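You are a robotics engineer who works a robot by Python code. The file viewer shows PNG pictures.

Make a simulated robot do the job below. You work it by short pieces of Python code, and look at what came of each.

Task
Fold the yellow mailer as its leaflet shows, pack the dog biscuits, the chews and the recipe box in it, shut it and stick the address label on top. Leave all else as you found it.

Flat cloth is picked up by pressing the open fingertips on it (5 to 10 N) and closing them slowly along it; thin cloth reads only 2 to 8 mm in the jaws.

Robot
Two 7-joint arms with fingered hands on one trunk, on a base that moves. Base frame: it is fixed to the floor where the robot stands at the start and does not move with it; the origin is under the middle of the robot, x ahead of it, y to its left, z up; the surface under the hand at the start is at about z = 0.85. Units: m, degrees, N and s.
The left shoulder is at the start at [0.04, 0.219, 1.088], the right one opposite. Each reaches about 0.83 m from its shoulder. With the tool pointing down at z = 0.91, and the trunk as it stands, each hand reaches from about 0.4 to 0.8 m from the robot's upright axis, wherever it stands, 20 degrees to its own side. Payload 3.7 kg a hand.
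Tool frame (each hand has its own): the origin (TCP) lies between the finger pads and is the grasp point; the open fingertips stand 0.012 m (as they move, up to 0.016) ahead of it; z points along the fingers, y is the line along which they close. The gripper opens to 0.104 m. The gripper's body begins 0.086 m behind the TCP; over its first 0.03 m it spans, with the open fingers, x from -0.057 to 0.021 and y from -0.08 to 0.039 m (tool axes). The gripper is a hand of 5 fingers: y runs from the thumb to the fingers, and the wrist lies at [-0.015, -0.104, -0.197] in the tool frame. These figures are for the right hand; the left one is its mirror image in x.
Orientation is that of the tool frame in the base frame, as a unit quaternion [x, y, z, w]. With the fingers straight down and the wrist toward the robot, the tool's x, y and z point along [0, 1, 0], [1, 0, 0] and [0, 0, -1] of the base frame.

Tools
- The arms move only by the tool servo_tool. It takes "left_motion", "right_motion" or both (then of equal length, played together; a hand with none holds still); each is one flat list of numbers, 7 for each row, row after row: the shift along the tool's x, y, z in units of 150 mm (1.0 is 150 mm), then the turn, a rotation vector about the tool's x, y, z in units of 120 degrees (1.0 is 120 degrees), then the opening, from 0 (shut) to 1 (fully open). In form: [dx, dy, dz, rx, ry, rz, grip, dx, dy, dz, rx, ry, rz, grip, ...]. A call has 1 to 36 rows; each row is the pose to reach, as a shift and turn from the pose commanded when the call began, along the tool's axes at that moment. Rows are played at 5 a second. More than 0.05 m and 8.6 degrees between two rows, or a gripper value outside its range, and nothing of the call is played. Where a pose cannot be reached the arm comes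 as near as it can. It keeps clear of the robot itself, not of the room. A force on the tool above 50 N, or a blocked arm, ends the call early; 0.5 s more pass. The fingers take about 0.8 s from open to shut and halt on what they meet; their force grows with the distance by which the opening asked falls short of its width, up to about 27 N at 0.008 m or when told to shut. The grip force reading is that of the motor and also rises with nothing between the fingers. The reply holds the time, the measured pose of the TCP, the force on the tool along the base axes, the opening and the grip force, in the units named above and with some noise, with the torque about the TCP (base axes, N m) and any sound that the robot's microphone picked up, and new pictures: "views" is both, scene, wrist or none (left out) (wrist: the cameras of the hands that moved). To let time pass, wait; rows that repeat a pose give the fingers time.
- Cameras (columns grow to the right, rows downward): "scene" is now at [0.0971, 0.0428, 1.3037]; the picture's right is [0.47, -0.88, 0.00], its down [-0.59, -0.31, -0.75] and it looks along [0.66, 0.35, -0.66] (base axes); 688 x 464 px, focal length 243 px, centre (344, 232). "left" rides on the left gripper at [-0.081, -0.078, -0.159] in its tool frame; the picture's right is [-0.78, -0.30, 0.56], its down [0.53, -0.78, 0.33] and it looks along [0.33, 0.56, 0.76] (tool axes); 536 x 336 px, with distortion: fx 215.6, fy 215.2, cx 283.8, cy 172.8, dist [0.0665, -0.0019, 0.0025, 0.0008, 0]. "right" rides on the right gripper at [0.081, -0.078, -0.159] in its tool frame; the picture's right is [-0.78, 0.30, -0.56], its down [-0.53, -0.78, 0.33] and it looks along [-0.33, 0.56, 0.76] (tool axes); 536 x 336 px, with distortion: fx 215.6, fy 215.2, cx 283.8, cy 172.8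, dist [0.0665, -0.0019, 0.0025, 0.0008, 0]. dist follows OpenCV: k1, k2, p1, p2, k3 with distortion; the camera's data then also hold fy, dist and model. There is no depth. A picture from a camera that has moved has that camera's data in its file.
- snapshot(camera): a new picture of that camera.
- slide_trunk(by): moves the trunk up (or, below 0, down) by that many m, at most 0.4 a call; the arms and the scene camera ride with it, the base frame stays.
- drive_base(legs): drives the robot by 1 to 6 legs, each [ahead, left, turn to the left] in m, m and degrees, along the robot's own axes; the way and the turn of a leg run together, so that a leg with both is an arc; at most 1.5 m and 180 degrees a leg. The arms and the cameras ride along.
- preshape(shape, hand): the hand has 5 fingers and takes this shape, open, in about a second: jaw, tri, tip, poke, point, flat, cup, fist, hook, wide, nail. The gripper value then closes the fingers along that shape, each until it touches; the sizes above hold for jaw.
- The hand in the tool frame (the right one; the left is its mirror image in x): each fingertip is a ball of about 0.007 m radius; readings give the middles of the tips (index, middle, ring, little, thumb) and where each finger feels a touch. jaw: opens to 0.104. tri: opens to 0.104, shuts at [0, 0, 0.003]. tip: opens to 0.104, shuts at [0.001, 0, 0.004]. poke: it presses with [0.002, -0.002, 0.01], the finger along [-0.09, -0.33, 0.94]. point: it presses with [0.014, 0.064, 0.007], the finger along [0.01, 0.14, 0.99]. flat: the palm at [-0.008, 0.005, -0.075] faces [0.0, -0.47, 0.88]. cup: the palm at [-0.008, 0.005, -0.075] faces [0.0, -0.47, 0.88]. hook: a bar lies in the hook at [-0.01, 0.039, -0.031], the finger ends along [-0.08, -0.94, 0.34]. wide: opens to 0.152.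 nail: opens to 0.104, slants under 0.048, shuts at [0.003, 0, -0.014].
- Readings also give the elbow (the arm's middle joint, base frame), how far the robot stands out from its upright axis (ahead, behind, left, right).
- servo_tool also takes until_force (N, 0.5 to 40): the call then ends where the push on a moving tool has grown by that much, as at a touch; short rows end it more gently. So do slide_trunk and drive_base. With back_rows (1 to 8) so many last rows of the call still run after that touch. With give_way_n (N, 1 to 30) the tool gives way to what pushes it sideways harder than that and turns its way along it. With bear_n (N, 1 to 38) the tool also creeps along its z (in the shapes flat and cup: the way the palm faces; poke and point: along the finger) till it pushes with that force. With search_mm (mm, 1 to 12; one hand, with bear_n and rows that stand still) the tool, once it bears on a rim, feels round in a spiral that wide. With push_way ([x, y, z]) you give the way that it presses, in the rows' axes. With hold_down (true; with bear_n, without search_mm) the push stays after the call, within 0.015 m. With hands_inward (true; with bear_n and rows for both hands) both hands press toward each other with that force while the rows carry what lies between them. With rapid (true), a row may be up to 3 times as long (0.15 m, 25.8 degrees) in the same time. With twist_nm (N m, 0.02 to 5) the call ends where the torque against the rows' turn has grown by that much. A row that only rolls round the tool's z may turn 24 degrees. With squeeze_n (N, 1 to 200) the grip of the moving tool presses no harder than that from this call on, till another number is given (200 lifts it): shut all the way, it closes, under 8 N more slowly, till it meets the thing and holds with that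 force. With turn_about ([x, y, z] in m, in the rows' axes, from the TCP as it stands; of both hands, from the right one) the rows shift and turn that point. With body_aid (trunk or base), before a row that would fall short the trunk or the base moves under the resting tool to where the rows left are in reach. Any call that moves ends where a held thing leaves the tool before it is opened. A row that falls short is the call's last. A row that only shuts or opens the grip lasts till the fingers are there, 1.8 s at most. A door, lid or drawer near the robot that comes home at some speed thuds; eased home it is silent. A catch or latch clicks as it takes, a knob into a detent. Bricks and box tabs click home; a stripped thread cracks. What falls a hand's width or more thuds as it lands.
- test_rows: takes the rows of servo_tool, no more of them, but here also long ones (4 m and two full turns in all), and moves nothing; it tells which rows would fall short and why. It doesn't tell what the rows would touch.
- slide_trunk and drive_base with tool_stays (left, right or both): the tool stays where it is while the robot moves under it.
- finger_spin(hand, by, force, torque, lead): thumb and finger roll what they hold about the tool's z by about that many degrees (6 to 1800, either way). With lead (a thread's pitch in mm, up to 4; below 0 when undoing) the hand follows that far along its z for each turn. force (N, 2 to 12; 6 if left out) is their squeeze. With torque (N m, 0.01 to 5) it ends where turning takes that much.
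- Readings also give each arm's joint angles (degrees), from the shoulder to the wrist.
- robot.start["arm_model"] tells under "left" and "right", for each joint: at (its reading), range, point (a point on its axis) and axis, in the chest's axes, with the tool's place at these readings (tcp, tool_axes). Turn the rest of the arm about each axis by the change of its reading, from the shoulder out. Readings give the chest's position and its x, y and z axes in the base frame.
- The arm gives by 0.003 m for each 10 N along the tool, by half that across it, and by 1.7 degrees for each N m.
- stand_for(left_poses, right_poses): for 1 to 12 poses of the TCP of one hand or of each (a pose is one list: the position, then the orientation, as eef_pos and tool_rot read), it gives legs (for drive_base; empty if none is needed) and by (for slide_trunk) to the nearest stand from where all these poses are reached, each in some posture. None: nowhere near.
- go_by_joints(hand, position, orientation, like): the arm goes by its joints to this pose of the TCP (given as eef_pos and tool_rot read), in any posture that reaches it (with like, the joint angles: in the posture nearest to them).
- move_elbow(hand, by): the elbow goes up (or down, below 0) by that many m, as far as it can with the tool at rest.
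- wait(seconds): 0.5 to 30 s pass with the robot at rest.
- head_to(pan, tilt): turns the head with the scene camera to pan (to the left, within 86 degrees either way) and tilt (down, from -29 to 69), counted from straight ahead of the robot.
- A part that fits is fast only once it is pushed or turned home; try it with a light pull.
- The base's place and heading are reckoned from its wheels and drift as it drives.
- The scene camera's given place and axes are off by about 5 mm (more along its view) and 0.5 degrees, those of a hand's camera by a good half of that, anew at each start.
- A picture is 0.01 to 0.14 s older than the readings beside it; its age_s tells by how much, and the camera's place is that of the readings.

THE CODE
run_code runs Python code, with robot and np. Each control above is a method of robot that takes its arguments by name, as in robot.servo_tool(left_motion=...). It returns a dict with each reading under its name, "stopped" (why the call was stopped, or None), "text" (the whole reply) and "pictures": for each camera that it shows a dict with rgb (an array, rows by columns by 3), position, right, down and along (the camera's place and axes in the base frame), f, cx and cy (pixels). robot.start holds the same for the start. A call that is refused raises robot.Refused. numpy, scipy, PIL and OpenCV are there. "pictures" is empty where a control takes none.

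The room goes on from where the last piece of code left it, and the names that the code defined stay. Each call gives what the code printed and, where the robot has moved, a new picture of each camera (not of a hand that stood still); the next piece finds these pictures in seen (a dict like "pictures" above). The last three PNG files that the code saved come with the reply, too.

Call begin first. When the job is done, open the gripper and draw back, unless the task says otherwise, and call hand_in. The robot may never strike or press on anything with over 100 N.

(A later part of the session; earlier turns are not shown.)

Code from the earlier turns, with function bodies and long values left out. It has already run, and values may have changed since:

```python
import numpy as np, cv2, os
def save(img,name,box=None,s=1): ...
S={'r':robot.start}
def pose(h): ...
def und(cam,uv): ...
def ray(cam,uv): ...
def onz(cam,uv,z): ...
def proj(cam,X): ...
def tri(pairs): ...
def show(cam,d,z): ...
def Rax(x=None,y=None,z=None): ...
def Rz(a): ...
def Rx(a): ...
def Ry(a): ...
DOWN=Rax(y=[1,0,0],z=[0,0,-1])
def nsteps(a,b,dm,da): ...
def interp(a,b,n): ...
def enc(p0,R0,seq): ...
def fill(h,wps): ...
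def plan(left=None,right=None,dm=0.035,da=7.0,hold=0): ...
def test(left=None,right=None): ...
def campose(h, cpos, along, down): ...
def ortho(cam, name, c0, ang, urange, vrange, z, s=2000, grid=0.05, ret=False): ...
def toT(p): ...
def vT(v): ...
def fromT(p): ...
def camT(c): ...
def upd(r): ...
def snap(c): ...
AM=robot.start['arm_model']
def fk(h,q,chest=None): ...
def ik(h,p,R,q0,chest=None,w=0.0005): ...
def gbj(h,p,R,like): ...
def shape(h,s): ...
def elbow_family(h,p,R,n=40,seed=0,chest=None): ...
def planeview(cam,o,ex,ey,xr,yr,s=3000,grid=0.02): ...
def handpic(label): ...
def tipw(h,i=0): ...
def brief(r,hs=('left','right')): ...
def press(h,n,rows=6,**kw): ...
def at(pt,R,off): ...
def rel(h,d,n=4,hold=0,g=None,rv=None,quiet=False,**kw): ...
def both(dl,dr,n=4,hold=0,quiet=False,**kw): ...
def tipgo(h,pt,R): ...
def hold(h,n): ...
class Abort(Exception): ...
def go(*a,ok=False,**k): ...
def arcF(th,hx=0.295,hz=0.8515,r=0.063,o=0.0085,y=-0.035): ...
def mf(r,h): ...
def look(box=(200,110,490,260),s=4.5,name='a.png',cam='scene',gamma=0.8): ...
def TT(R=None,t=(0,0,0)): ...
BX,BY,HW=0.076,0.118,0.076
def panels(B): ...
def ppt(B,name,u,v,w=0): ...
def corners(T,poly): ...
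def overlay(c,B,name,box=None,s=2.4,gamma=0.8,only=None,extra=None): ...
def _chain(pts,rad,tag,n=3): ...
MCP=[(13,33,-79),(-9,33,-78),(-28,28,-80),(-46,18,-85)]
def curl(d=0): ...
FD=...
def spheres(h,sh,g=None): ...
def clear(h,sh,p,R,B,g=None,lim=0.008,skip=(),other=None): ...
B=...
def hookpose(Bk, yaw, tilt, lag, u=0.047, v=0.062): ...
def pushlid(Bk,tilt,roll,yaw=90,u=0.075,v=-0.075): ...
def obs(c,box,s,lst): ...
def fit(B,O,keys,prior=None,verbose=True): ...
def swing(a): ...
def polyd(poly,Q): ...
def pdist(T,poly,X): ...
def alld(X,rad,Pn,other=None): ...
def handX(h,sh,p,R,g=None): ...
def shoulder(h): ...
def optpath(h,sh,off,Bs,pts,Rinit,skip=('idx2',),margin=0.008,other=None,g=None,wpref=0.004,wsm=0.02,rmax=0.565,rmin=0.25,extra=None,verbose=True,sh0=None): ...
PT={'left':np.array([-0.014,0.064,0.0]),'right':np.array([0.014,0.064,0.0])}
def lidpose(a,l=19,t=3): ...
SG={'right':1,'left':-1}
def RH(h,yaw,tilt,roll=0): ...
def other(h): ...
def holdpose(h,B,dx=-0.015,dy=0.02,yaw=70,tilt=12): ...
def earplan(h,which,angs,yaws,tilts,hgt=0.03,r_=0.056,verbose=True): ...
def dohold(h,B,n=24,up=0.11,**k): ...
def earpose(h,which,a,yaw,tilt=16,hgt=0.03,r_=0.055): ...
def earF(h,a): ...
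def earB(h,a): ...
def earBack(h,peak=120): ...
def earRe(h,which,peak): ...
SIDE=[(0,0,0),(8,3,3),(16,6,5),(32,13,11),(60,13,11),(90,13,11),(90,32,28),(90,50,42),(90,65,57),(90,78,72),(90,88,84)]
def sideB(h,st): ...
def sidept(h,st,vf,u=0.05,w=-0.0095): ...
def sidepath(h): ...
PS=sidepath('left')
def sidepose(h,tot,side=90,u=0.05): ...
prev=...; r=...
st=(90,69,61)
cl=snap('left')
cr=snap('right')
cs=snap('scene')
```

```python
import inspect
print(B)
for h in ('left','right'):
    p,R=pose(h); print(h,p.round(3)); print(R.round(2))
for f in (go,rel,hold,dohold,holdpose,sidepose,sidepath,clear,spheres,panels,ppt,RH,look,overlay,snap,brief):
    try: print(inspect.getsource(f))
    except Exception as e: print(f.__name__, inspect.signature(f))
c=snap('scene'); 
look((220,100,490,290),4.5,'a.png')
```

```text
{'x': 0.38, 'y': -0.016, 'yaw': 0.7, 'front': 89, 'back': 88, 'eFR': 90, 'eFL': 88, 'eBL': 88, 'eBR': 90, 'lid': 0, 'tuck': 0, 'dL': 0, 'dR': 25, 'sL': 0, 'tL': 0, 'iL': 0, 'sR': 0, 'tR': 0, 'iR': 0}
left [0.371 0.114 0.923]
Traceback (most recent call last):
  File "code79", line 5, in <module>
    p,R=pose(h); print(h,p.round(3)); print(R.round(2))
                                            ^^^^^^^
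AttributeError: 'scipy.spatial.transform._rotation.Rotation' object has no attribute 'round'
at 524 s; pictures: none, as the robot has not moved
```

```python
import inspect
for h in ('left','right'):
    p,R=pose(h); print(h,p.round(3)); print(R.as_matrix().round(2))
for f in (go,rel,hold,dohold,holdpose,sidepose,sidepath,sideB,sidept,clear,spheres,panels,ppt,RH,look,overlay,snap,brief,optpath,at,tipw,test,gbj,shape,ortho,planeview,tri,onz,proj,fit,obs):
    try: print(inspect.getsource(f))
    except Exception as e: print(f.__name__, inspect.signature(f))
c=snap('scene'); 
look((220,100,490,290),4.5,'a.png')
```

```text
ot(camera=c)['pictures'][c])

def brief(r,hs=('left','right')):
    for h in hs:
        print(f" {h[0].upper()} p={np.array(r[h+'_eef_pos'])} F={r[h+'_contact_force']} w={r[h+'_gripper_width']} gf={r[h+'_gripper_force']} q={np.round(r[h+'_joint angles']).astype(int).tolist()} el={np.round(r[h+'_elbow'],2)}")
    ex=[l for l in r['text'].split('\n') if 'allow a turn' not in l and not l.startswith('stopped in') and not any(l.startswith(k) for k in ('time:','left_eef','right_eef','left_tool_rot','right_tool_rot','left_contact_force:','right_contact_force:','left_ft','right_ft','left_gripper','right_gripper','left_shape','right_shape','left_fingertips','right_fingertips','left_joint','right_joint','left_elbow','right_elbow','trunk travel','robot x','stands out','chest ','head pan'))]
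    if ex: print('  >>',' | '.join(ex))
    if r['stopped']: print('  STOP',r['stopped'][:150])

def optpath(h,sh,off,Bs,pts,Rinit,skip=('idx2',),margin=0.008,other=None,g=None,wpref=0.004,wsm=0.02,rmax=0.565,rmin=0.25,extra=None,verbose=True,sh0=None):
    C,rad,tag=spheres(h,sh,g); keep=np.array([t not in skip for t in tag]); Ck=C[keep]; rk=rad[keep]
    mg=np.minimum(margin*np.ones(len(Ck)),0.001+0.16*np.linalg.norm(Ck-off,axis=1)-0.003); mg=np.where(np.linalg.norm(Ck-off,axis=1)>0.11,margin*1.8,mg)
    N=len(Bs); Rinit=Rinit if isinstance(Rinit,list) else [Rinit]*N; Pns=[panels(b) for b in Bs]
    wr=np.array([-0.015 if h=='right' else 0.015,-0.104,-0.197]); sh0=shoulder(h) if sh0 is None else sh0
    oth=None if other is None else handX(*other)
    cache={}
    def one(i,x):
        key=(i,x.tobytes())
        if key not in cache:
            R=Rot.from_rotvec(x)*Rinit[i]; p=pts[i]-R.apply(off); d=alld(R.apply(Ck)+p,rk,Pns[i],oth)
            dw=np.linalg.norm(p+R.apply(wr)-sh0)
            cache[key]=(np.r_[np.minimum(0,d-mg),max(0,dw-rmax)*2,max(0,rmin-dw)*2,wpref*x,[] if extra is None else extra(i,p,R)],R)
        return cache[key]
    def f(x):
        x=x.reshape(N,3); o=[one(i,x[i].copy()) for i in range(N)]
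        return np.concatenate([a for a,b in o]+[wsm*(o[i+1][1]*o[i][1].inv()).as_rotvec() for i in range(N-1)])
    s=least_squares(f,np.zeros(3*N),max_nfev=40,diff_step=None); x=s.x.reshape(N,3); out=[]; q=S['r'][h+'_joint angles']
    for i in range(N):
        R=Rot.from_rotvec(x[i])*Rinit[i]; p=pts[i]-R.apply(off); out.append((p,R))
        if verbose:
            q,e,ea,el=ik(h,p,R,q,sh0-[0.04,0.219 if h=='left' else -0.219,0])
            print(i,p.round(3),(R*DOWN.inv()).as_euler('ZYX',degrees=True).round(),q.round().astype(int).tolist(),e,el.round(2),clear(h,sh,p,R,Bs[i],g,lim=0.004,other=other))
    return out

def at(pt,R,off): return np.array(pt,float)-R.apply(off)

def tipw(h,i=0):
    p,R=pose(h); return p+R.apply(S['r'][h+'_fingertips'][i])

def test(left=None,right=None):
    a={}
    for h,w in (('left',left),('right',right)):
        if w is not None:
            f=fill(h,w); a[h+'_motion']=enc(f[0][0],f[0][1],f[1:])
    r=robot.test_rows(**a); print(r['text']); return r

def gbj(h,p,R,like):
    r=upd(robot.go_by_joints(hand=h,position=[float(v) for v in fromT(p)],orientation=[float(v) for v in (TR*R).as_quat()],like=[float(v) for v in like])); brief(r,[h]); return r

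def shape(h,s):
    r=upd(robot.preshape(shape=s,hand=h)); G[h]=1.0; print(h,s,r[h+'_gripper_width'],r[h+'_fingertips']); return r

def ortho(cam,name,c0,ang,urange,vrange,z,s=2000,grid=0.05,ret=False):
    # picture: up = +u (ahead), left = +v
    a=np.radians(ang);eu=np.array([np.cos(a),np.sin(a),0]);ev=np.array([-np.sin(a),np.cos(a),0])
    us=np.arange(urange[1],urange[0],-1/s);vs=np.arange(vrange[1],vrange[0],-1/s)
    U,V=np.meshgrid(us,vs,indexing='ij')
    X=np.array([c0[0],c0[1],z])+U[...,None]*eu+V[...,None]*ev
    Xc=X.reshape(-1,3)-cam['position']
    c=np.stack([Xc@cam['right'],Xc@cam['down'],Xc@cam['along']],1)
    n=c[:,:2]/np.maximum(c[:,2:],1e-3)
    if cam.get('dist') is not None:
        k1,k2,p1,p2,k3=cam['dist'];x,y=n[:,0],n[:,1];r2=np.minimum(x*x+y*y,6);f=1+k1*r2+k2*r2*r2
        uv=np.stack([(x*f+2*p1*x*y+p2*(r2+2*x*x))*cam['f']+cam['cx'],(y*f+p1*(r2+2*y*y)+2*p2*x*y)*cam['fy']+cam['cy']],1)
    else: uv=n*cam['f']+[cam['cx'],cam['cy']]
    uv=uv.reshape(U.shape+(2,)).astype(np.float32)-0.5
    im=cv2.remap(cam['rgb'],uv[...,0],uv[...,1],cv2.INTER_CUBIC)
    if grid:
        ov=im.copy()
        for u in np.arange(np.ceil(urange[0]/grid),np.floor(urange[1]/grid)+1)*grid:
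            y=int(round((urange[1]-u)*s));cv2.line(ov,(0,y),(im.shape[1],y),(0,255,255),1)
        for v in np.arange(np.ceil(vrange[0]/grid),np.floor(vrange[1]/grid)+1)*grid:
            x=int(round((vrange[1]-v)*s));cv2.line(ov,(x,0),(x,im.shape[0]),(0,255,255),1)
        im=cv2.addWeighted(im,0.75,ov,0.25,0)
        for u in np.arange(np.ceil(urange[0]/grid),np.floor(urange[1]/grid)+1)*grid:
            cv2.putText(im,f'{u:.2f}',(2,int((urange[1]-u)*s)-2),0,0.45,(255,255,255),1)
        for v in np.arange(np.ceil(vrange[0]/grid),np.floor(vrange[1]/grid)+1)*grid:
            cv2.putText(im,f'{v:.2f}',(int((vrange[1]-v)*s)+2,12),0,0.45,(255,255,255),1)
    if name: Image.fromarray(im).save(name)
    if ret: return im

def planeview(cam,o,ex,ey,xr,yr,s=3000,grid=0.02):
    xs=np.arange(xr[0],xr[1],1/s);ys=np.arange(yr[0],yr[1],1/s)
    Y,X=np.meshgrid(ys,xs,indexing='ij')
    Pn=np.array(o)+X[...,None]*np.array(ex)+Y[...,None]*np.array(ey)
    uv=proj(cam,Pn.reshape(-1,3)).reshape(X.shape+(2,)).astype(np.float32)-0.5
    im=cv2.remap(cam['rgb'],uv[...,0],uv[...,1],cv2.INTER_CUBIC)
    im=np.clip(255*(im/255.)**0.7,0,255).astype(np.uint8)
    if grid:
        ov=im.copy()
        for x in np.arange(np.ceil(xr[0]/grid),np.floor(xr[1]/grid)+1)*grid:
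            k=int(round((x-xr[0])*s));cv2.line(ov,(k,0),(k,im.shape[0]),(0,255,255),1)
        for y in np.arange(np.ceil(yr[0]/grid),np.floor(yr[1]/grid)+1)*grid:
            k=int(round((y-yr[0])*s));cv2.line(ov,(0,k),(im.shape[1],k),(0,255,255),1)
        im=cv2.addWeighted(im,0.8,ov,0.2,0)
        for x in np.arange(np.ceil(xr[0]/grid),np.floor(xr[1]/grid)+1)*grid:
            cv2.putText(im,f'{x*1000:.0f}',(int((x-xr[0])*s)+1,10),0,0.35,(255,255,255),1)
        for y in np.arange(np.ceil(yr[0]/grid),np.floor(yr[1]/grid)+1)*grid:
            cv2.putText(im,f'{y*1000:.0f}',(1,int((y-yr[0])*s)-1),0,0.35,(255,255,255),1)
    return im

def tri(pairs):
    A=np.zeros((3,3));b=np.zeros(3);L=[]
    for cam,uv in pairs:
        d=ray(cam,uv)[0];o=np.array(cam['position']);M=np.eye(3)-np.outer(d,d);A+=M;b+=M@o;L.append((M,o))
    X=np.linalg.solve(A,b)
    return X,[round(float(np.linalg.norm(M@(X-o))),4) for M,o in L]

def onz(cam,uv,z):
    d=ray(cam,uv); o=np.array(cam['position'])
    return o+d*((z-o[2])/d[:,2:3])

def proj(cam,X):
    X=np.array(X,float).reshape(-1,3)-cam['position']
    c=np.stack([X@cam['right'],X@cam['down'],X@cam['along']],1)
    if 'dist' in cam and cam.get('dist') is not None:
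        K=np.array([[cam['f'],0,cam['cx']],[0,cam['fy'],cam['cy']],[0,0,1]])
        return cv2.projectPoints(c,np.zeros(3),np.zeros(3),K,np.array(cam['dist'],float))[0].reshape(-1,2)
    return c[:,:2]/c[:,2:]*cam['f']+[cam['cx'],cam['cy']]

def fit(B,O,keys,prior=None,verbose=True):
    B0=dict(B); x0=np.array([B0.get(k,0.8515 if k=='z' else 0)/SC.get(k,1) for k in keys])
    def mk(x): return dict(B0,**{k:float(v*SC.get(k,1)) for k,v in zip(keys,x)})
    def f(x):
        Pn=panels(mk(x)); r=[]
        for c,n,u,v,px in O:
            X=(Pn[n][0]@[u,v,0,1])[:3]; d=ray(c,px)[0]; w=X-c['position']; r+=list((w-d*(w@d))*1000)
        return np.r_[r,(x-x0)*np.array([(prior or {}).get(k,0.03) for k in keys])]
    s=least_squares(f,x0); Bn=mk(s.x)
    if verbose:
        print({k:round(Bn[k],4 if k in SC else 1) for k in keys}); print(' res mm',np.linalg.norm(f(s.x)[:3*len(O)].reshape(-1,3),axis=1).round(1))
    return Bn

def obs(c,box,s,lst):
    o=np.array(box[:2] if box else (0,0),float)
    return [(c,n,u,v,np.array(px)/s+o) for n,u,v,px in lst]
at 524 s; pictures: a.png
```

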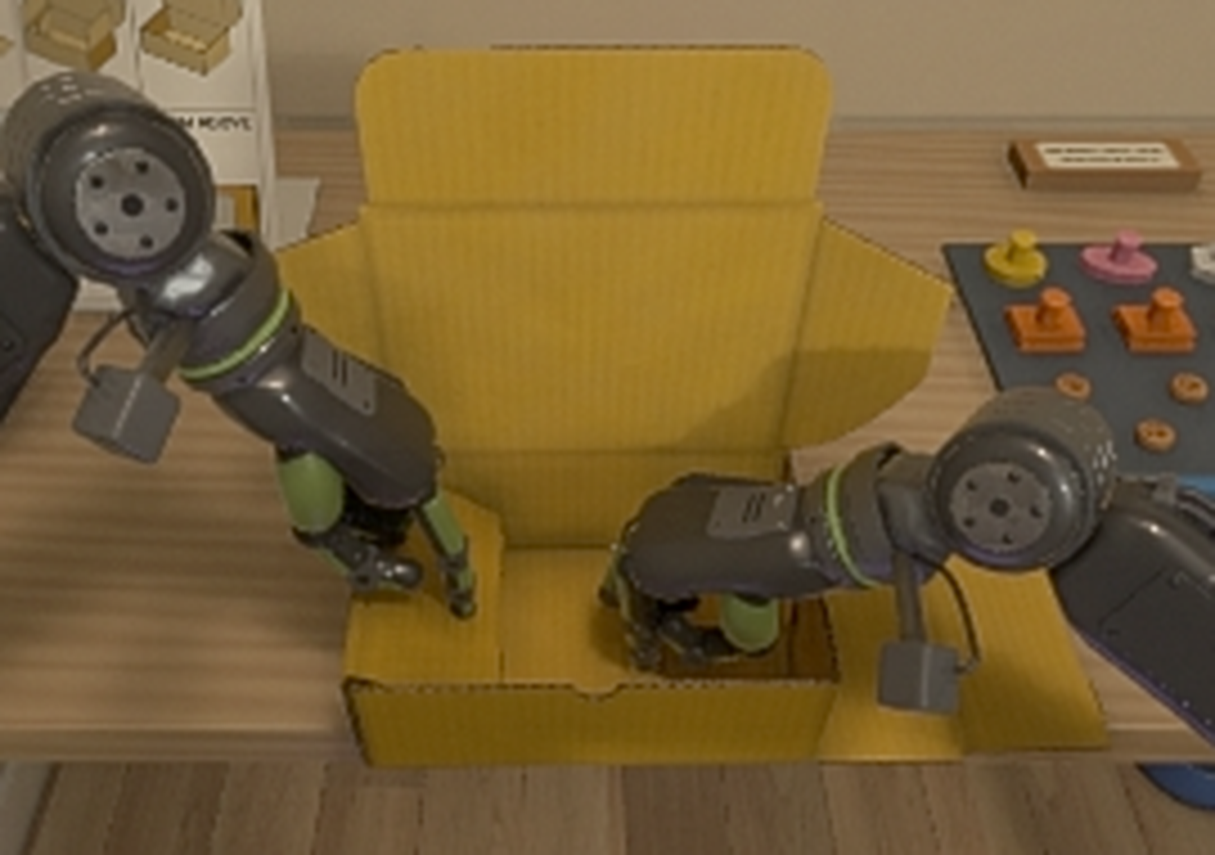

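```python
print(AM['left']['range'], BX,BY,HW, MCP)
print(FD['jaw'],FD['jaw0'],FD['point'],sep='\n')
h='left'
for tot in (130,115,100,90):
    p,R=sidepose(h,tot); print(tot,p.round(3),(R*DOWN.inv()).as_euler('ZYX',degrees=True).round())
def jawpose(h,tot,g,tilt=0,u=0.05,yaw=88,vf=0.015,side=90):
    st=(side,tot*0.51,tot*0.49); R=Rz(B['yaw'])*RH(h,yaw,tilt)
    off=np.array([-0.006*SG[h]*1,0.007+0.052*g,0.004+0.006*4*g*(1-g)])
    off[0]=-0.006 if h=='left' else 0.006
    return at(sidept(h,st,vf,u=u,w=-0.0085),R,off),R,g,st
q=S['r']['left_joint angles']
for tot,g,t,u in [(95,1,8,0.052),(110,0.85,4,0.052),(125,0.65,0,0.052),(140,0.45,0,0.052),(155,0.3,0,0.052),(168,0.19,0,0.052),(180,0.09,0,0.052)]:
    p,R,g,st=jawpose(h,tot,g,t,u); q,e,ea,el=ik(h,p,R,q)
    th=p+R.apply([0,-0.008-0.052*g,0.003])
    print(tot,p.round(3),'thumb',th.round(3),q.round(),e,clear(h,'jaw',p,R,sideB(h,st),g,lim=0.006,other=('right','poke')+pose('right')))
```

```text
[[-66.0, 170.0], [-23.0, 147.0], [-147.0, 147.0], [2.0, 144.0], [-164.0, 164.0], [-115.0, 115.0], [-172.0, 172.0]] 0.076 0.118 0.076 [(13, 33, -79), (-9, 33, -78), (-28, 28, -80), (-46, 18, -85)]
([[(9, 51, -38), (7, 58, -13), (6, 59, 3)], [(-10, 63, -43), (-11, 64, -15), (-11, 59, 4)], [(-28, 57, -43), (-28, 61, -17), (-28, 60, 0)], [(-45, 44, -54), (-44, 53, -35), (-43, 57, -19)]], [(3, -40, -52), (1, -51, -18), (0, -59, 2)])
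([[(9, 20, -35), (8, 11, -11), (6, 7, 4)], [(-10, 33, -32), (-11, 18, -8), (-11, 7, 4)], [(-28, 29, -35), (-27, 18, -12), (-27, 8, 0)], [(-45, 22, -45), (-43, 16, -26), (-42, 10, -12)]], [(2, -25, -50), (1, -11, -18), (0, -8, 3)])
([[(14, 59, -42), (14, 68, -17), (14, 64, 0)], [(-9, 28, -32), (-9, 0, -32), (-9, -5, -46)], [(-26, 22, -36), (-25, -4, -37), (-25, -7, -53)], [(-41, 11, -46), (-38, -8, -46), (-37, -8, -59)]], [(17, -12, -56), (18, 19, -32), (18, 33, -27)])
130 [0.371 0.114 0.921] [-83.  14.   0.]
115 [0.37  0.111 0.923] [-83.   4.   0.]
100 [0.369 0.11  0.929] [-82.  -4.   0.]
90 [0.369 0.111 0.932] [-81.  -9.  -0.]
95 [0.367 0.103 0.932] thumb [0.365 0.162 0.921] [ 55.  39. -45.  98.  95. -79. -42.] 0.0 {'idx2-iL': 1, 'mid2-iL': 0, 'rng2-iL': 4}
110 [0.368 0.096 0.925] thumb [0.365 0.147 0.919] [ 57.  37. -48.  97.  92. -80. -39.] 0.0 {'idx2-iL': 4, 'mid2-iL': 3}
125 [0.368 0.089 0.917] thumb [0.366 0.13  0.914] [ 59.  35. -50.  97.  88. -82. -36.] 0.0 {'idx2-iL': 5, 'mid2-iL': 4}
140 [0.369 0.085 0.905] thumb [0.367 0.117 0.902] [ 58.  35. -51.  96.  87. -80. -37.] 0.0 {'thb1-eFL': 6, 'thb2-eFL': 5, 'thb1-sL': 2, 'thb2-sL': 3, 'thb1-tL': 3, 'idx2-iL': 4, 'mid2-iL': 3}
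155 [0.369 0.088 0.894] thumb [0.368 0.111 0.891] [ 56.  35. -51.  96.  87. -80. -38.] 0.0 {'thb1-eFL': 0, 'thb2-eFL': 1, 'thb1-sL': -2, 'thb2-sL': -1, 'thb1-tL': 0, 'idx2-iL': 2, 'mid2-iL': 2, 'rng2-iL': 4}
168 [0.369 0.092 0.887] thumb [0.368 0.11  0.884] [ 56.  36. -51.  96.  87. -79. -39.] 0.0 {'thb1-eFL': 0, 'thb2-eFL': 1, 'thb1-sL': -1, 'thb2-sL': -1, 'thb1-tL': 3, 'idx2-iL': 1, 'mid2-iL': 0, 'rng2-iL': 1, 'lit2-iL': 5}
180 [0.369 0.098 0.881] thumb [0.369 0.11  0.878] [ 55.  36. -51.  96.  87. -79. -40.] 0.0 {'idx2-eFL': 6, 'thb1-eFL': 2, 'thb2-eFL': 2, 'mid2-eBL': 6, 'rng2-eBL': 5, 'lit2-eBL': 6, 'thb1-sL': 0, 'thb2-sL': 0, 'idx1-iL': 3, 'idx2-iL': 0, 'mid2-iL': -1, 'rng2-iL': 0, 'lit1-iL': 5, 'lit2-iL': 1}
at 524 s; pictures: none, as the robot has not moved
```

```python
h='left'
R=Rz(B['yaw'])*RH(h,85,11); st=(90,49,46)
p=at(sidept(h,st,0.015,u=0.052),R,PT[h])
r=go(left=[sidepose(h,112),(p,R)],dm=0.008,da=4)
r=shape(h,'jaw'); brief(r)
c=look((220,100,490,290),4.5,'a.png')
```

```text
L p=[0.3724 0.1102 0.921 ] F=[-1.3 -0.2  1.4] w=0.0 gf=0.1 q=[53, 42, -46, 98, 97, -74, -42] el=[0.15 0.42 1.01]
  >> left_touch: [[-0.0138, 0.0614, 0.0065], -, -, -, -] | right_still pressing with: 20 | right_touch: [[0.0059, 0.0055, 0.0114], -, -, -, -]
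  off left [ 0.0005  0.0027 -0.0041] 0.2
left jaw 0.0574 [[-0.0058, 0.0561, 0.0043], [0.0105, 0.0546, 0.0055], [0.0268, 0.055, 0.0026], [0.0429, 0.0499, -0.0145], [-0.0103, -0.0071, 0.0026]]
 L p=[0.3724 0.1014 0.9413] F=[ -0.7 -14.5  30.3] w=0.0574 gf=0.1 q=[55, 41, -45, 98, 98, -74, -41] el=[0.16 0.42 1.01]
 R p=[ 0.3635 -0.0495  0.8609] F=[-2.1  0.1 13.9] w=0.0 gf=0.0 q=[43, 37, -48, 105, 75, -60, -24] el=[ 0.14 -0.4   0.96]
  >> left_touch: [-, -, -, -, [-0.0121, -0.0076, 0.0109]] | right_still pressing with: 20 | right_touch: [[0.0018, 0.0164, 0.0118], -, -, -, -]
at 528 s; pictures: scene, left, a.png
```

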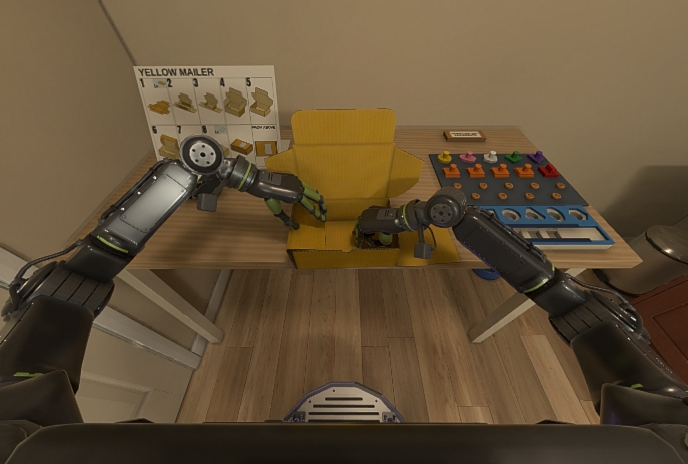

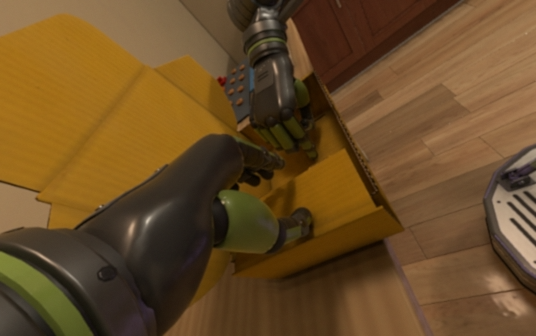

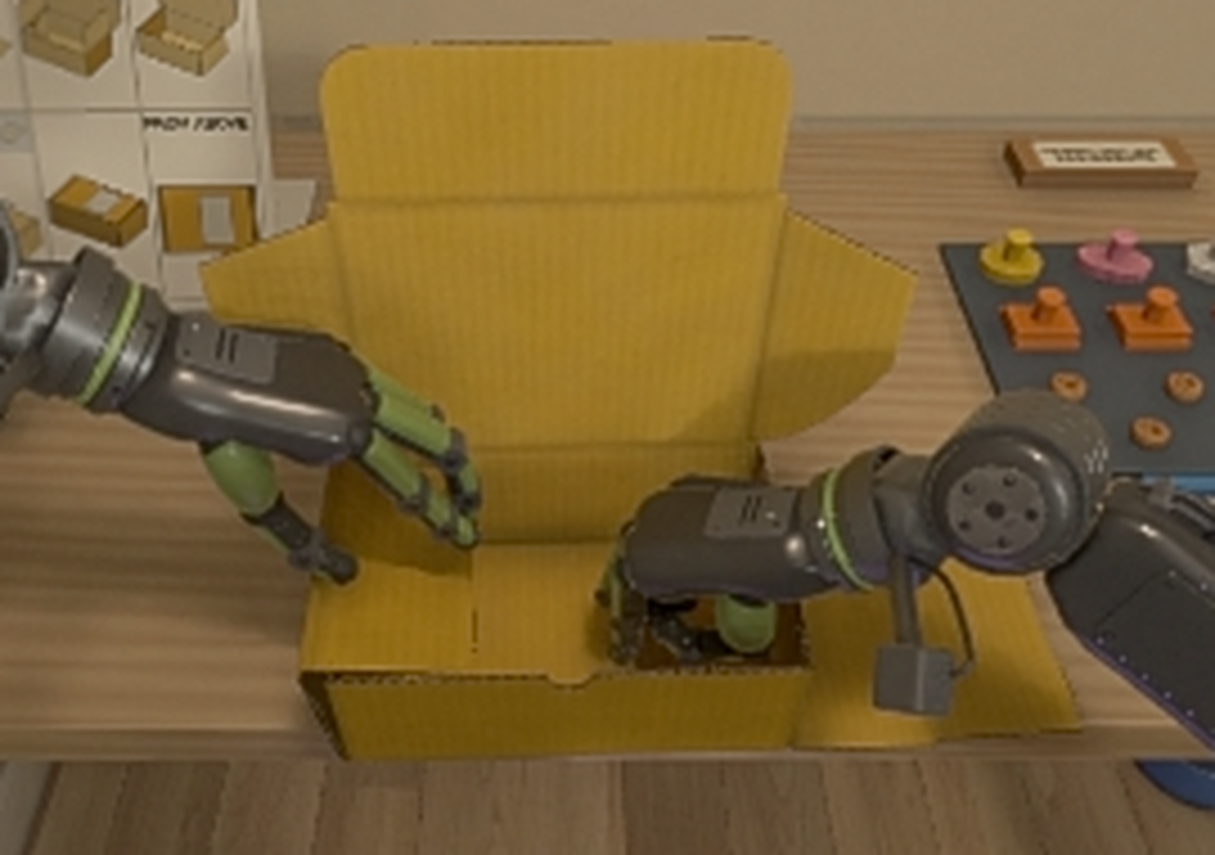

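```python
print(S['r']['right_fingertips'])
r=rel('left',[0,0,0.02],n=4,hold=2); print(r['left_fingertips']); brief(r,['right'])
c=look((220,100,490,290),4.5,'a.png')
```

```text
[[-0.0001, 0.0122, 0.0061], [-0.009, -0.004, -0.0469], [-0.0249, -0.0078, -0.0545], [-0.0376, -0.0092, -0.0623], [0.0063, -0.0029, -0.0411]]
 L p=[0.3739 0.111  0.9428] F=[-0.1 -0.2 -0.3] w=0.1029 gf=0.2 q=[56, 41, -45, 98, 97, -75, -40] el=[0.16 0.42 1.01]
  >> left_mean force: [-0.11, -0.02, -0.08] | right_mean force: [0.42, 3.5, 20.42] | right_still pressing with: 20 | right_touch: [[0.0046, 0.0018, 0.0083], -, -, -, -]
[[-0.0052, 0.0566, 0.0032], [0.0108, 0.0598, 0.0036], [0.0273, 0.0602, -0.0002], [0.0431, 0.0571, -0.019], [0.0002, -0.0606, 0.0024]]
 R p=[ 0.3674 -0.0474  0.8607] F=[-0.1 -0.6 20.5] w=0.0 gf=0.0 q=[43, 37, -48, 105, 75, -60, -24] el=[ 0.14 -0.4   0.96]
  >> left_mean force: [-0.11, -0.02, -0.08] | right_mean force: [0.42, 3.5, 20.42] | right_still pressing with: 20 | right_touch: [[0.0046, 0.0018, 0.0083], -, -, -, -]
at 531 s; pictures: scene, right, left, a.png
```

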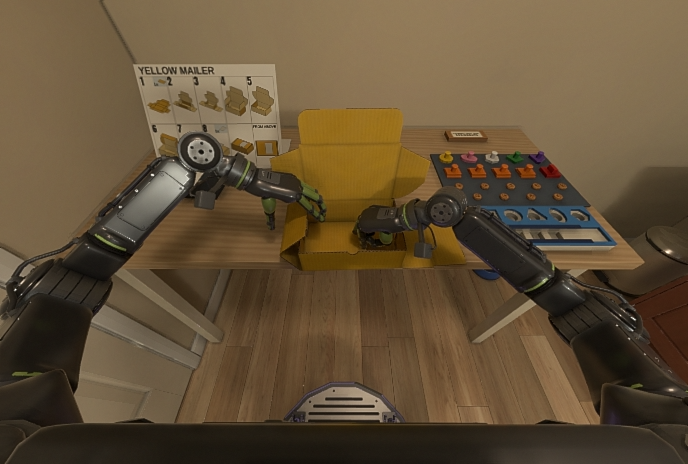

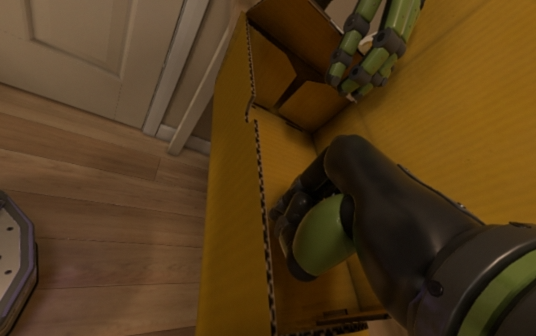

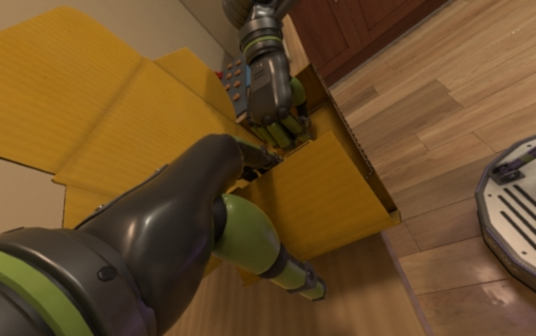

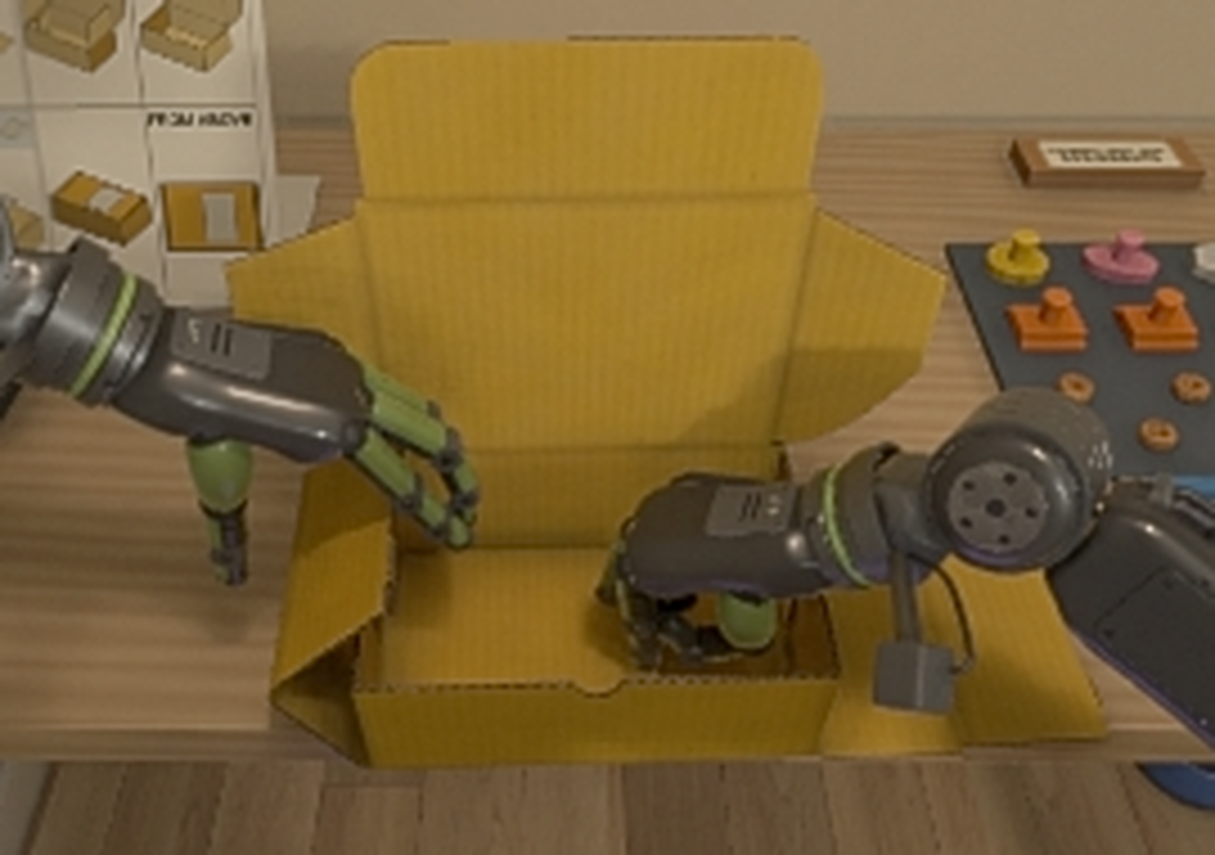

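```python
bx=(220,100,490,290)
O=obs(c,bx,4.5,[('front',HW,-.114,(355,690)),('front',HW,.114,(838,680)),('front',0,-.114,(366,765)),('front',0,.114,(820,757)),('lid',.148,.107,(358,201)),('lid',.148,-.107,(815,197)),('sL',HW,BX,(272,690)),('iL',.074,.070,(383,612))])
B2=fit(dict(B,sL=62,tL=35,iL=35),O,['x','y','yaw','sL','tL','iL','back'],prior={'tL':0.1,'iL':0.1})
overlay(c,B2,'a.png',bx,4.5)
cl=camT(seen['left']) if 'left' in seen else snap('left')
overlay(snap('left'),B2,'b.png',None,2.2)
overlay(snap('right'),B2,'c.png',(150,0,450,336),3)
```

```text
{'x': 0.3824, 'y': -0.0138, 'yaw': 1.4, 'sL': 62.6, 'tL': 37.3, 'iL': 40.8, 'back': 86.2}
 res mm [2.5 1.6 4.1 5.4 0.4 2.  2.4 0.7]
at 531 s; pictures: a.png, b.png, c.png
```

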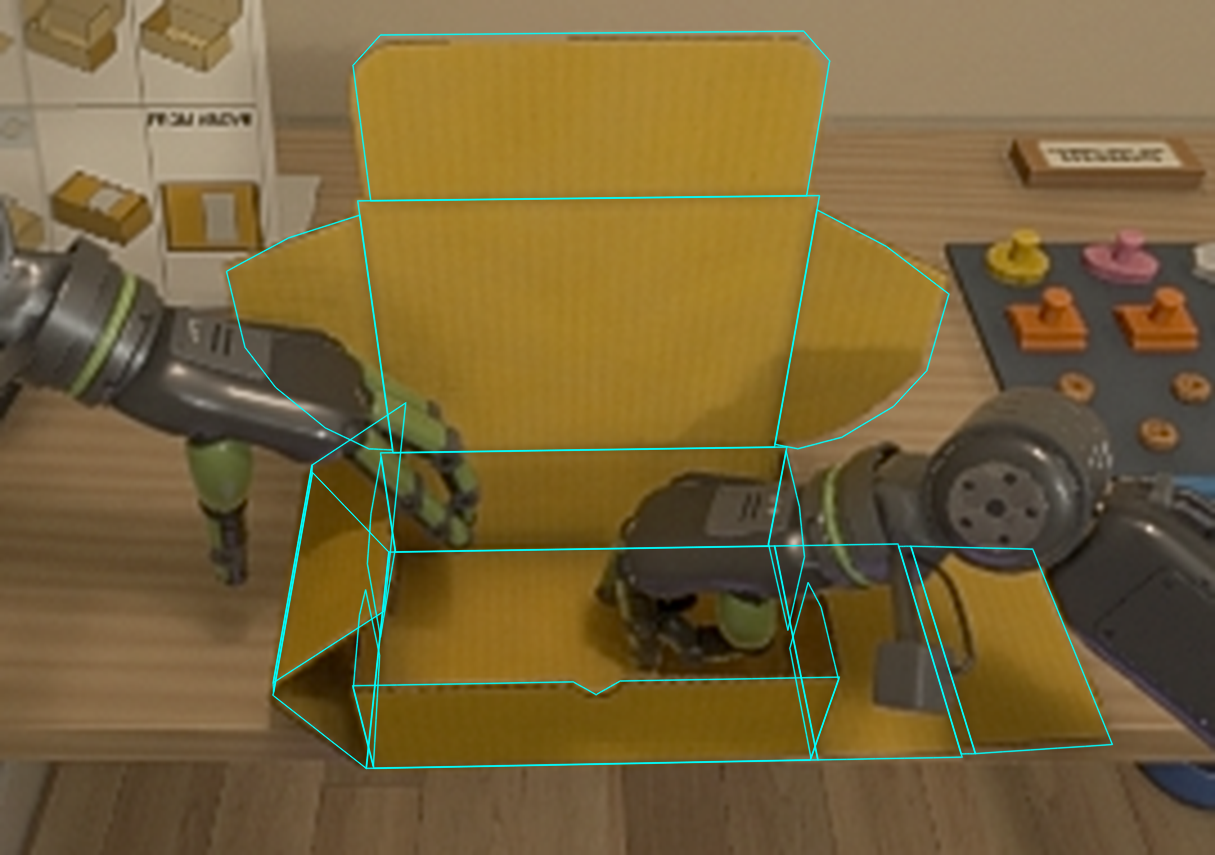

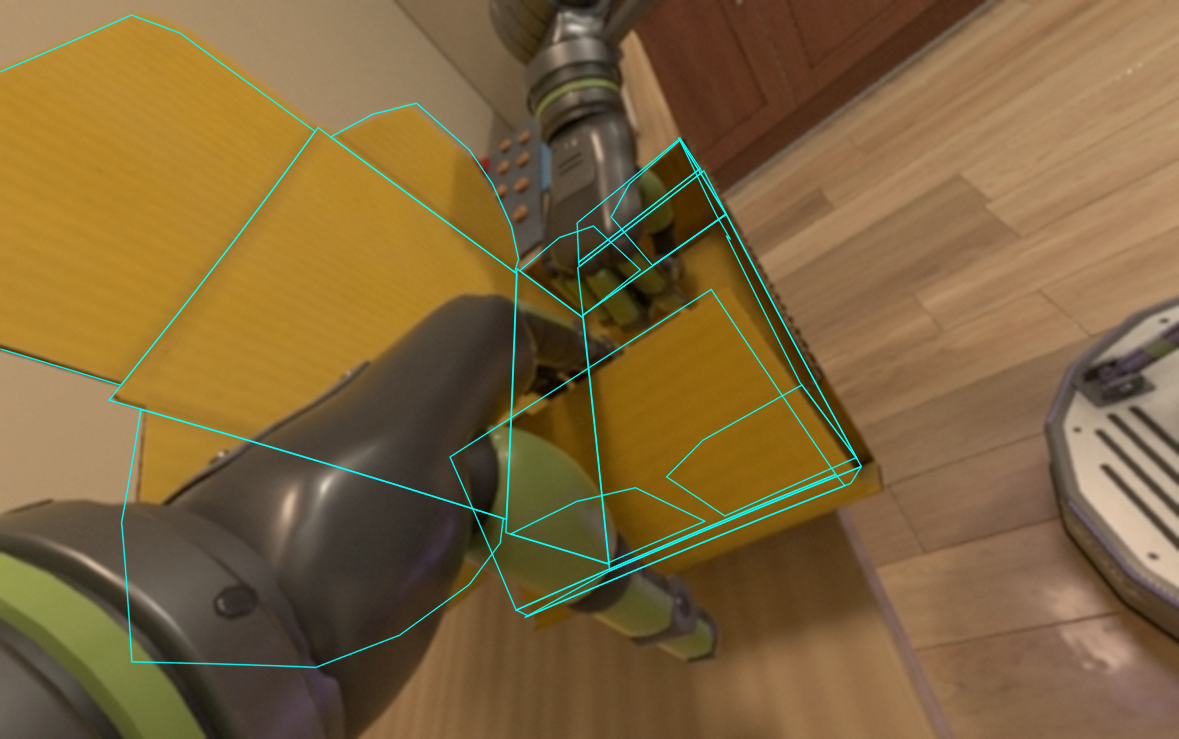

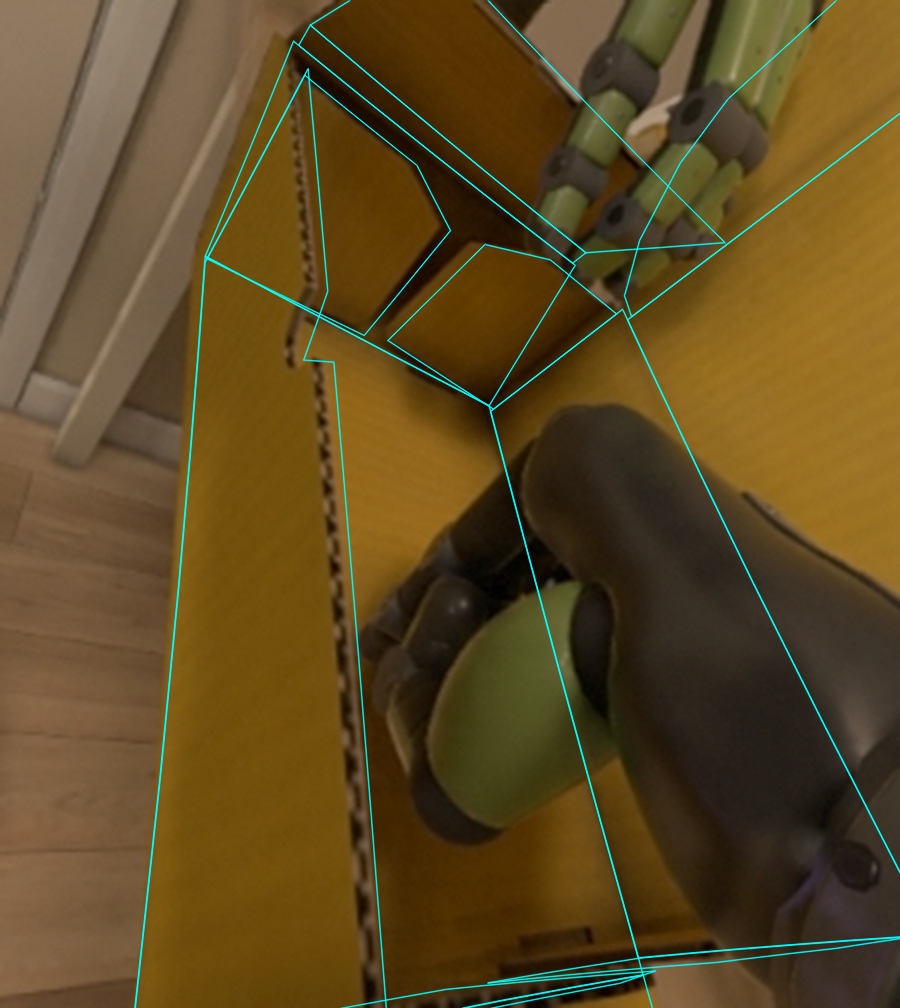

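```python
B.update(x=0.379,y=-0.0145,yaw=1.2,back=87,sL=62,tL=38,iL=40,dR=22)
def jaw2(h,side,tot,us,ui,gap,yaw=88,vf=0.015):
    n='L' if h=='left' else 'R'; st=(side,tot*0.5,tot*0.5); b=sideB(h,st); sg=1 if h=='left' else -1
    Pf=ppt(b,'i'+n,ui,sg*vf,-0.0085); Pt=ppt(b,'s'+n,us,sg*vf,-0.0085-gap)
    d=Rz(-B['yaw']).apply(Pf-Pt); L=np.hypot(d[1],d[2]); g=float(np.clip((L-0.015)/0.104,0,1))
    tilt=np.degrees(np.arctan2(d[2],-sg*d[1]))
    R=Rz(B['yaw'])*RH(h,yaw,tilt)
    off=np.array([-0.006*sg,0.007+0.052*g,0.004+0.003*4*g*(1-g)])
    return at(Pf,R,off),R,g,st,tilt
JP=[(62,78,0.075,0.042,0.06),(70,84,0.07,0.042,0.035),(78,92,0.064,0.044,0.012),(86,102,0.06,0.046,0.002),(90,115,0.055,0.048,0.001),(90,130,0.05,0.05,0.001),(90,145,0.044,0.052,0.001),(90,160,0.036,0.052,0.001),(90,172,0.03,0.052,0.001),(90,180,0.028,0.052,0.0)]
q=S['r']['left_joint angles']; h='left'
for a in JP:
    p,R,g,st,t=jaw2(h,*a); q,e,ea,el=ik(h,p,R,q)
    print(a[:2],p.round(3),round(g,2),round(t),q.round(),e,el.round(2),clear(h,'jaw',p,R,sideB(h,st),g,lim=0.003,other=('right','poke')+pose('right')))
print(pose(h)[0], clear(h,'jaw',*pose(h),B,1.0,lim=0.015))
```

```text
(62, 78) [0.365 0.158 0.926] 0.96 40 [ 32.  42. -22.  88. 121. -76. -71.] 0.0 [0.09 0.43 0.95] {'idx2-iL': 1, 'mid2-iL': 1}
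(70, 84) [0.365 0.134 0.935] 0.75 35 [ 35.  42. -26.  93. 116. -74. -64.] 0.0 [0.1  0.42 0.96] {'idx2-iL': 3, 'mid2-iL': 2}
(78, 92) [0.366 0.108 0.935] 0.57 31 [ 39.  40. -30.  95. 110. -72. -58.] 0.0 [0.12 0.42 0.96] {'mid2-iL': 3}
(86, 102) [0.367 0.089 0.929] 0.49 21 [ 45.  38. -36.  98. 100. -73. -48.] 0.0 [0.14 0.4  0.97] {'mid2-iL': 3}
(90, 115) [0.367 0.082 0.92 ] 0.47 11 [ 51.  36. -42.  98.  92. -77. -41.] 0.0 [0.16 0.39 0.99] {'thb1-sL': 2, 'thb2-sL': 1, 'thb1-tL': 2, 'thb2-tL': 2, 'idx2-iL': 3, 'mid2-iL': 2}
(90, 130) [0.367 0.083 0.91 ] 0.43 3 [ 54.  34. -46.  98.  87. -81. -37.] 0.0 [0.17 0.38 1.  ] {'thb2-eFL': 2, 'thb1-sL': -2, 'thb2-sL': -1, 'thb1-tL': -2, 'thb2-tL': 2, 'idx2-iL': 2, 'mid2-iL': 2}
(90, 145) [0.367 0.085 0.901] 0.37 -4 [ 57.  32. -50.  97.  83. -84. -34.] 0.0 [0.19 0.38 1.  ] {'thb1-eFL': -1, 'thb2-eFL': -1, 'thb1-sL': -4, 'thb2-sL': -2, 'thb1-tL': -3, 'idx2-iL': 2, 'mid2-iL': 1}
(90, 160) [0.367 0.09  0.891] 0.27 -6 [ 57.  32. -51.  97.  82. -85. -34.] 0.0 [0.19 0.38 1.  ] {'thb1-eFL': -2, 'thb2-eFL': -1, 'thb1-sL': -4, 'thb2-sL': -2, 'thb1-tL': -2, 'idx2-iL': 1, 'mid2-iL': 0, 'rng2-iL': 3}
(90, 172) [0.367 0.096 0.885] 0.17 -7 [ 57.  33. -52.  97.  81. -85. -35.] 0.0 [0.18 0.38 1.  ] {'thb1-eFL': -1, 'thb2-eFL': 0, 'thb1-sL': -3, 'thb2-sL': -2, 'thb1-tL': -1, 'idx2-iL': 0, 'mid2-iL': 0, 'rng2-iL': 1}
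(90, 180) [0.367 0.098 0.882] 0.09 -9 [ 58.  32. -53.  96.  80. -86. -34.] 0.0 [0.19 0.38 1.  ] {'thb1-eFL': -2, 'thb2-eFL': -1, 'thb0-sL': 2, 'thb1-sL': -4, 'thb2-sL': -3, 'thb0-tL': 2, 'thb1-tL': -1, 'idx2-iL': 0, 'mid2-iL': 0, 'rng2-iL': 1}
[0.3739 0.111  0.9428] {'idx0-iL': 11, 'idx1-iL': 10, 'rng1-iL': 13, 'lit1-iL': 9, 'lit2-iL': 8}
at 531 s; pictures: none, as the robot has not moved
```

```python
def jaw2(h,side,tot,us,ui,gap,yaw=88,vf=0.015,tmin=4):
    n='L' if h=='left' else 'R'; st=(side,tot*0.5,tot*0.5); b=sideB(h,st); sg=1 if h=='left' else -1
    Pf=ppt(b,'i'+n,ui,sg*vf,-0.0085); Pt=ppt(b,'s'+n,us,sg*vf,-0.0085-gap)
    d=Rz(-B['yaw']).apply(Pf-Pt); L=np.hypot(d[1],d[2]); tilt=np.degrees(np.arctan2(d[2],-sg*d[1]))
    if tilt<tmin: tilt=tmin; L=abs(d[1])/np.cos(np.radians(tmin))+0.001
    g=float(np.clip((L-0.015)/0.104,0,1))
    R=Rz(B['yaw'])*RH(h,yaw,tilt)
    off=np.array([-0.006*sg,0.007+0.052*g,0.004+0.003*4*g*(1-g)])
    return at(Pf,R,off),R,g,st,tilt
h='left'; W=[jaw2(h,*a)[:3] for a in JP]
p,R=pose(h)
r=go(left=[(p+[0,0,0.06],R,1.0),(W[0][0]+[0,0.015,0.045],W[0][1],W[0][2]),(W[0][0]+[0,0.004,0.005],W[0][1],W[0][2])],dm=0.02,da=6)
r=go(left=W[:4],dm=0.007,da=3,hold=1); brief(r,['right']); print(r['left_fingertips'])
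c=look((220,100,490,290),4.5,'a.png')
```

```text
L p=[0.3649 0.1607 0.93  ] F=[-0.6 -0.6  0. ] w=0.101 gf=0.1 q=[33, 45, -25, 89, 124, -74, -72] el=[0.09 0.44 0.96]
  >> right_still pressing with: 20 | right_touch: [[0.0051, 0.0057, 0.0096], -, -, -, -]
 L p=[0.3662 0.0891 0.9304] F=[-0.3  0.3  1.4] w=0.0519 gf=0.0 q=[48, 40, -41, 97, 104, -70, -50] el=[0.14 0.41 0.98]
  >> left_touch: [-, [0.0118, 0.0325, 0.0119], -, -, -] | right_still pressing with: 20 | right_touch: [[0.0041, 0.0057, 0.0112], -, -, -, -]
 R p=[ 0.3661 -0.0499  0.861 ] F=[-2.9 -4.3 20.7] w=0.0 gf=0.0 q=[43, 37, -48, 105, 75, -60, -24] el=[ 0.14 -0.4   0.96]
  >> left_touch: [-, [0.0118, 0.0325, 0.0119], -, -, -] | right_still pressing with: 20 | right_touch: [[0.0041, 0.0057, 0.0112], -, -, -, -]
[[-0.0064, 0.033, 0.0036], [0.0114, 0.0334, 0.0048], [0.0265, 0.0341, 0.0001], [0.0416, 0.0358, -0.0116], [0.0003, -0.0345, 0.0036]]
at 537 s; pictures: scene, right, left, a.png
```

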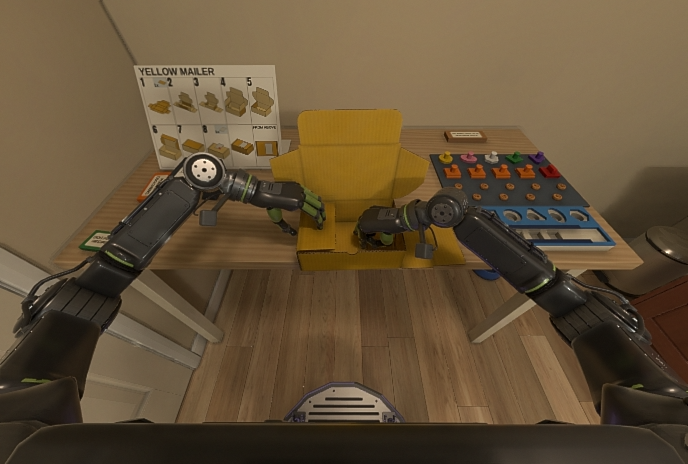

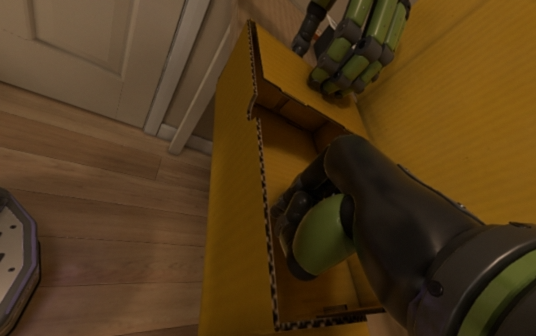

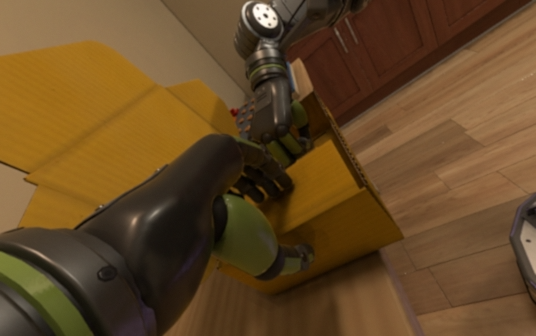

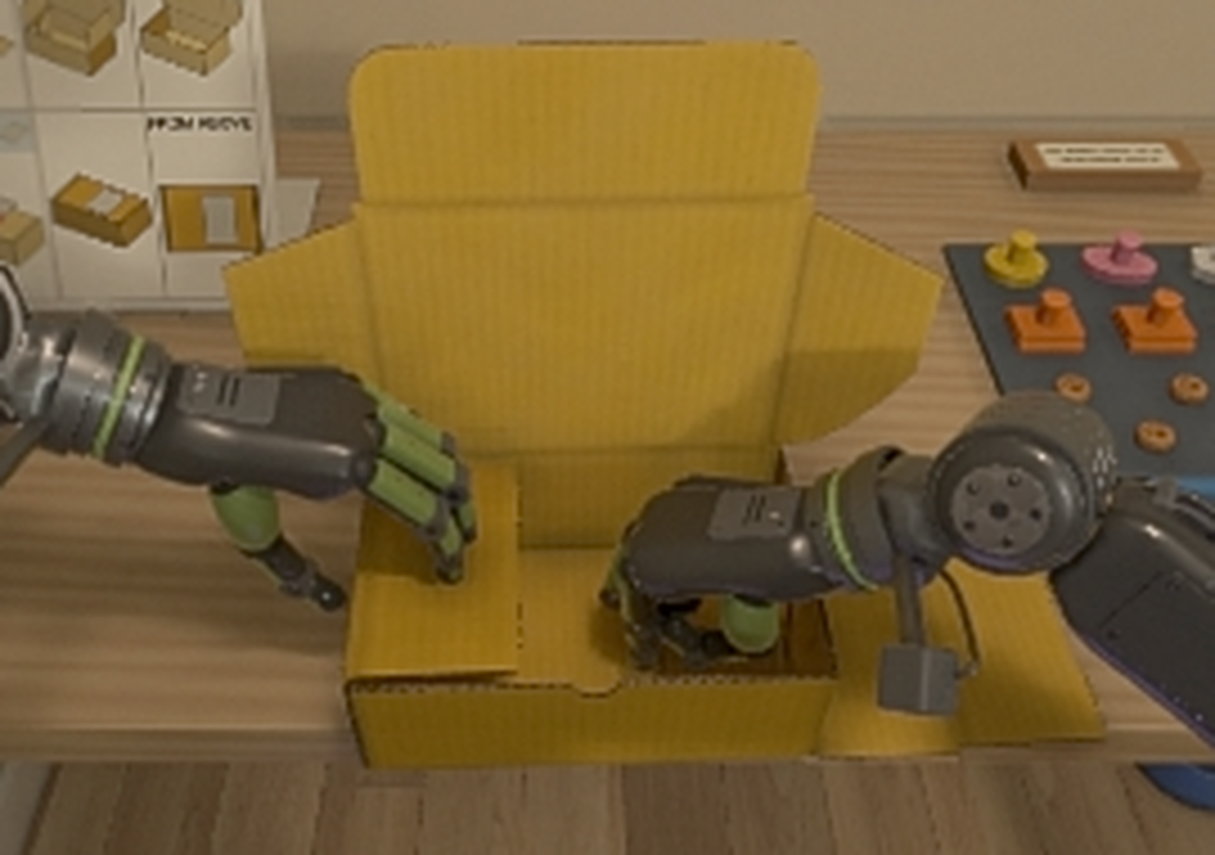

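```python
r=go(left=W[4:8],dm=0.005,da=3,hold=1); brief(r,['right']); print(r['left_fingertips'])
c=look((220,100,490,290),4.5,'a.png')
overlay(snap('right'),None,'c.png',(200,0,420,180),5)
```

```text
L p=[0.3652 0.0942 0.8891] F=[-0.3  4.7  4.8] w=0.0264 gf=4.9 q=[54, 38, -51, 98, 90, -76, -40] el=[0.16 0.4  1.  ]
  >> left_touch: [[-0.0061, 0.0124, 0.0043], -, -, -, [0.0001, -0.012, 0.0021]] | right_still pressing with: 20 | right_touch: [[0.0039, 0.0062, 0.0099], -, -, -, -]
  off left [-0.0018  0.0021  0.0014] 0.5
 R p=[ 0.3661 -0.0498  0.861 ] F=[-3.3 -6.6 21.5] w=0.0 gf=0.1 q=[43, 37, -48, 105, 75, -60, -24] el=[ 0.14 -0.4   0.96]
  >> left_touch: [[-0.0061, 0.0124, 0.0043], -, -, -, [0.0001, -0.012, 0.0021]] | right_still pressing with: 20 | right_touch: [[0.0039, 0.0062, 0.0099], -, -, -, -]
[[-0.0058, 0.018, 0.0024], [0.0103, 0.0189, 0.003], [0.0283, 0.0185, 0.0001], [0.0442, 0.018, -0.0125], [0.0, -0.0172, 0.0021]]
at 540 s; pictures: scene, left, a.png, c.png
```

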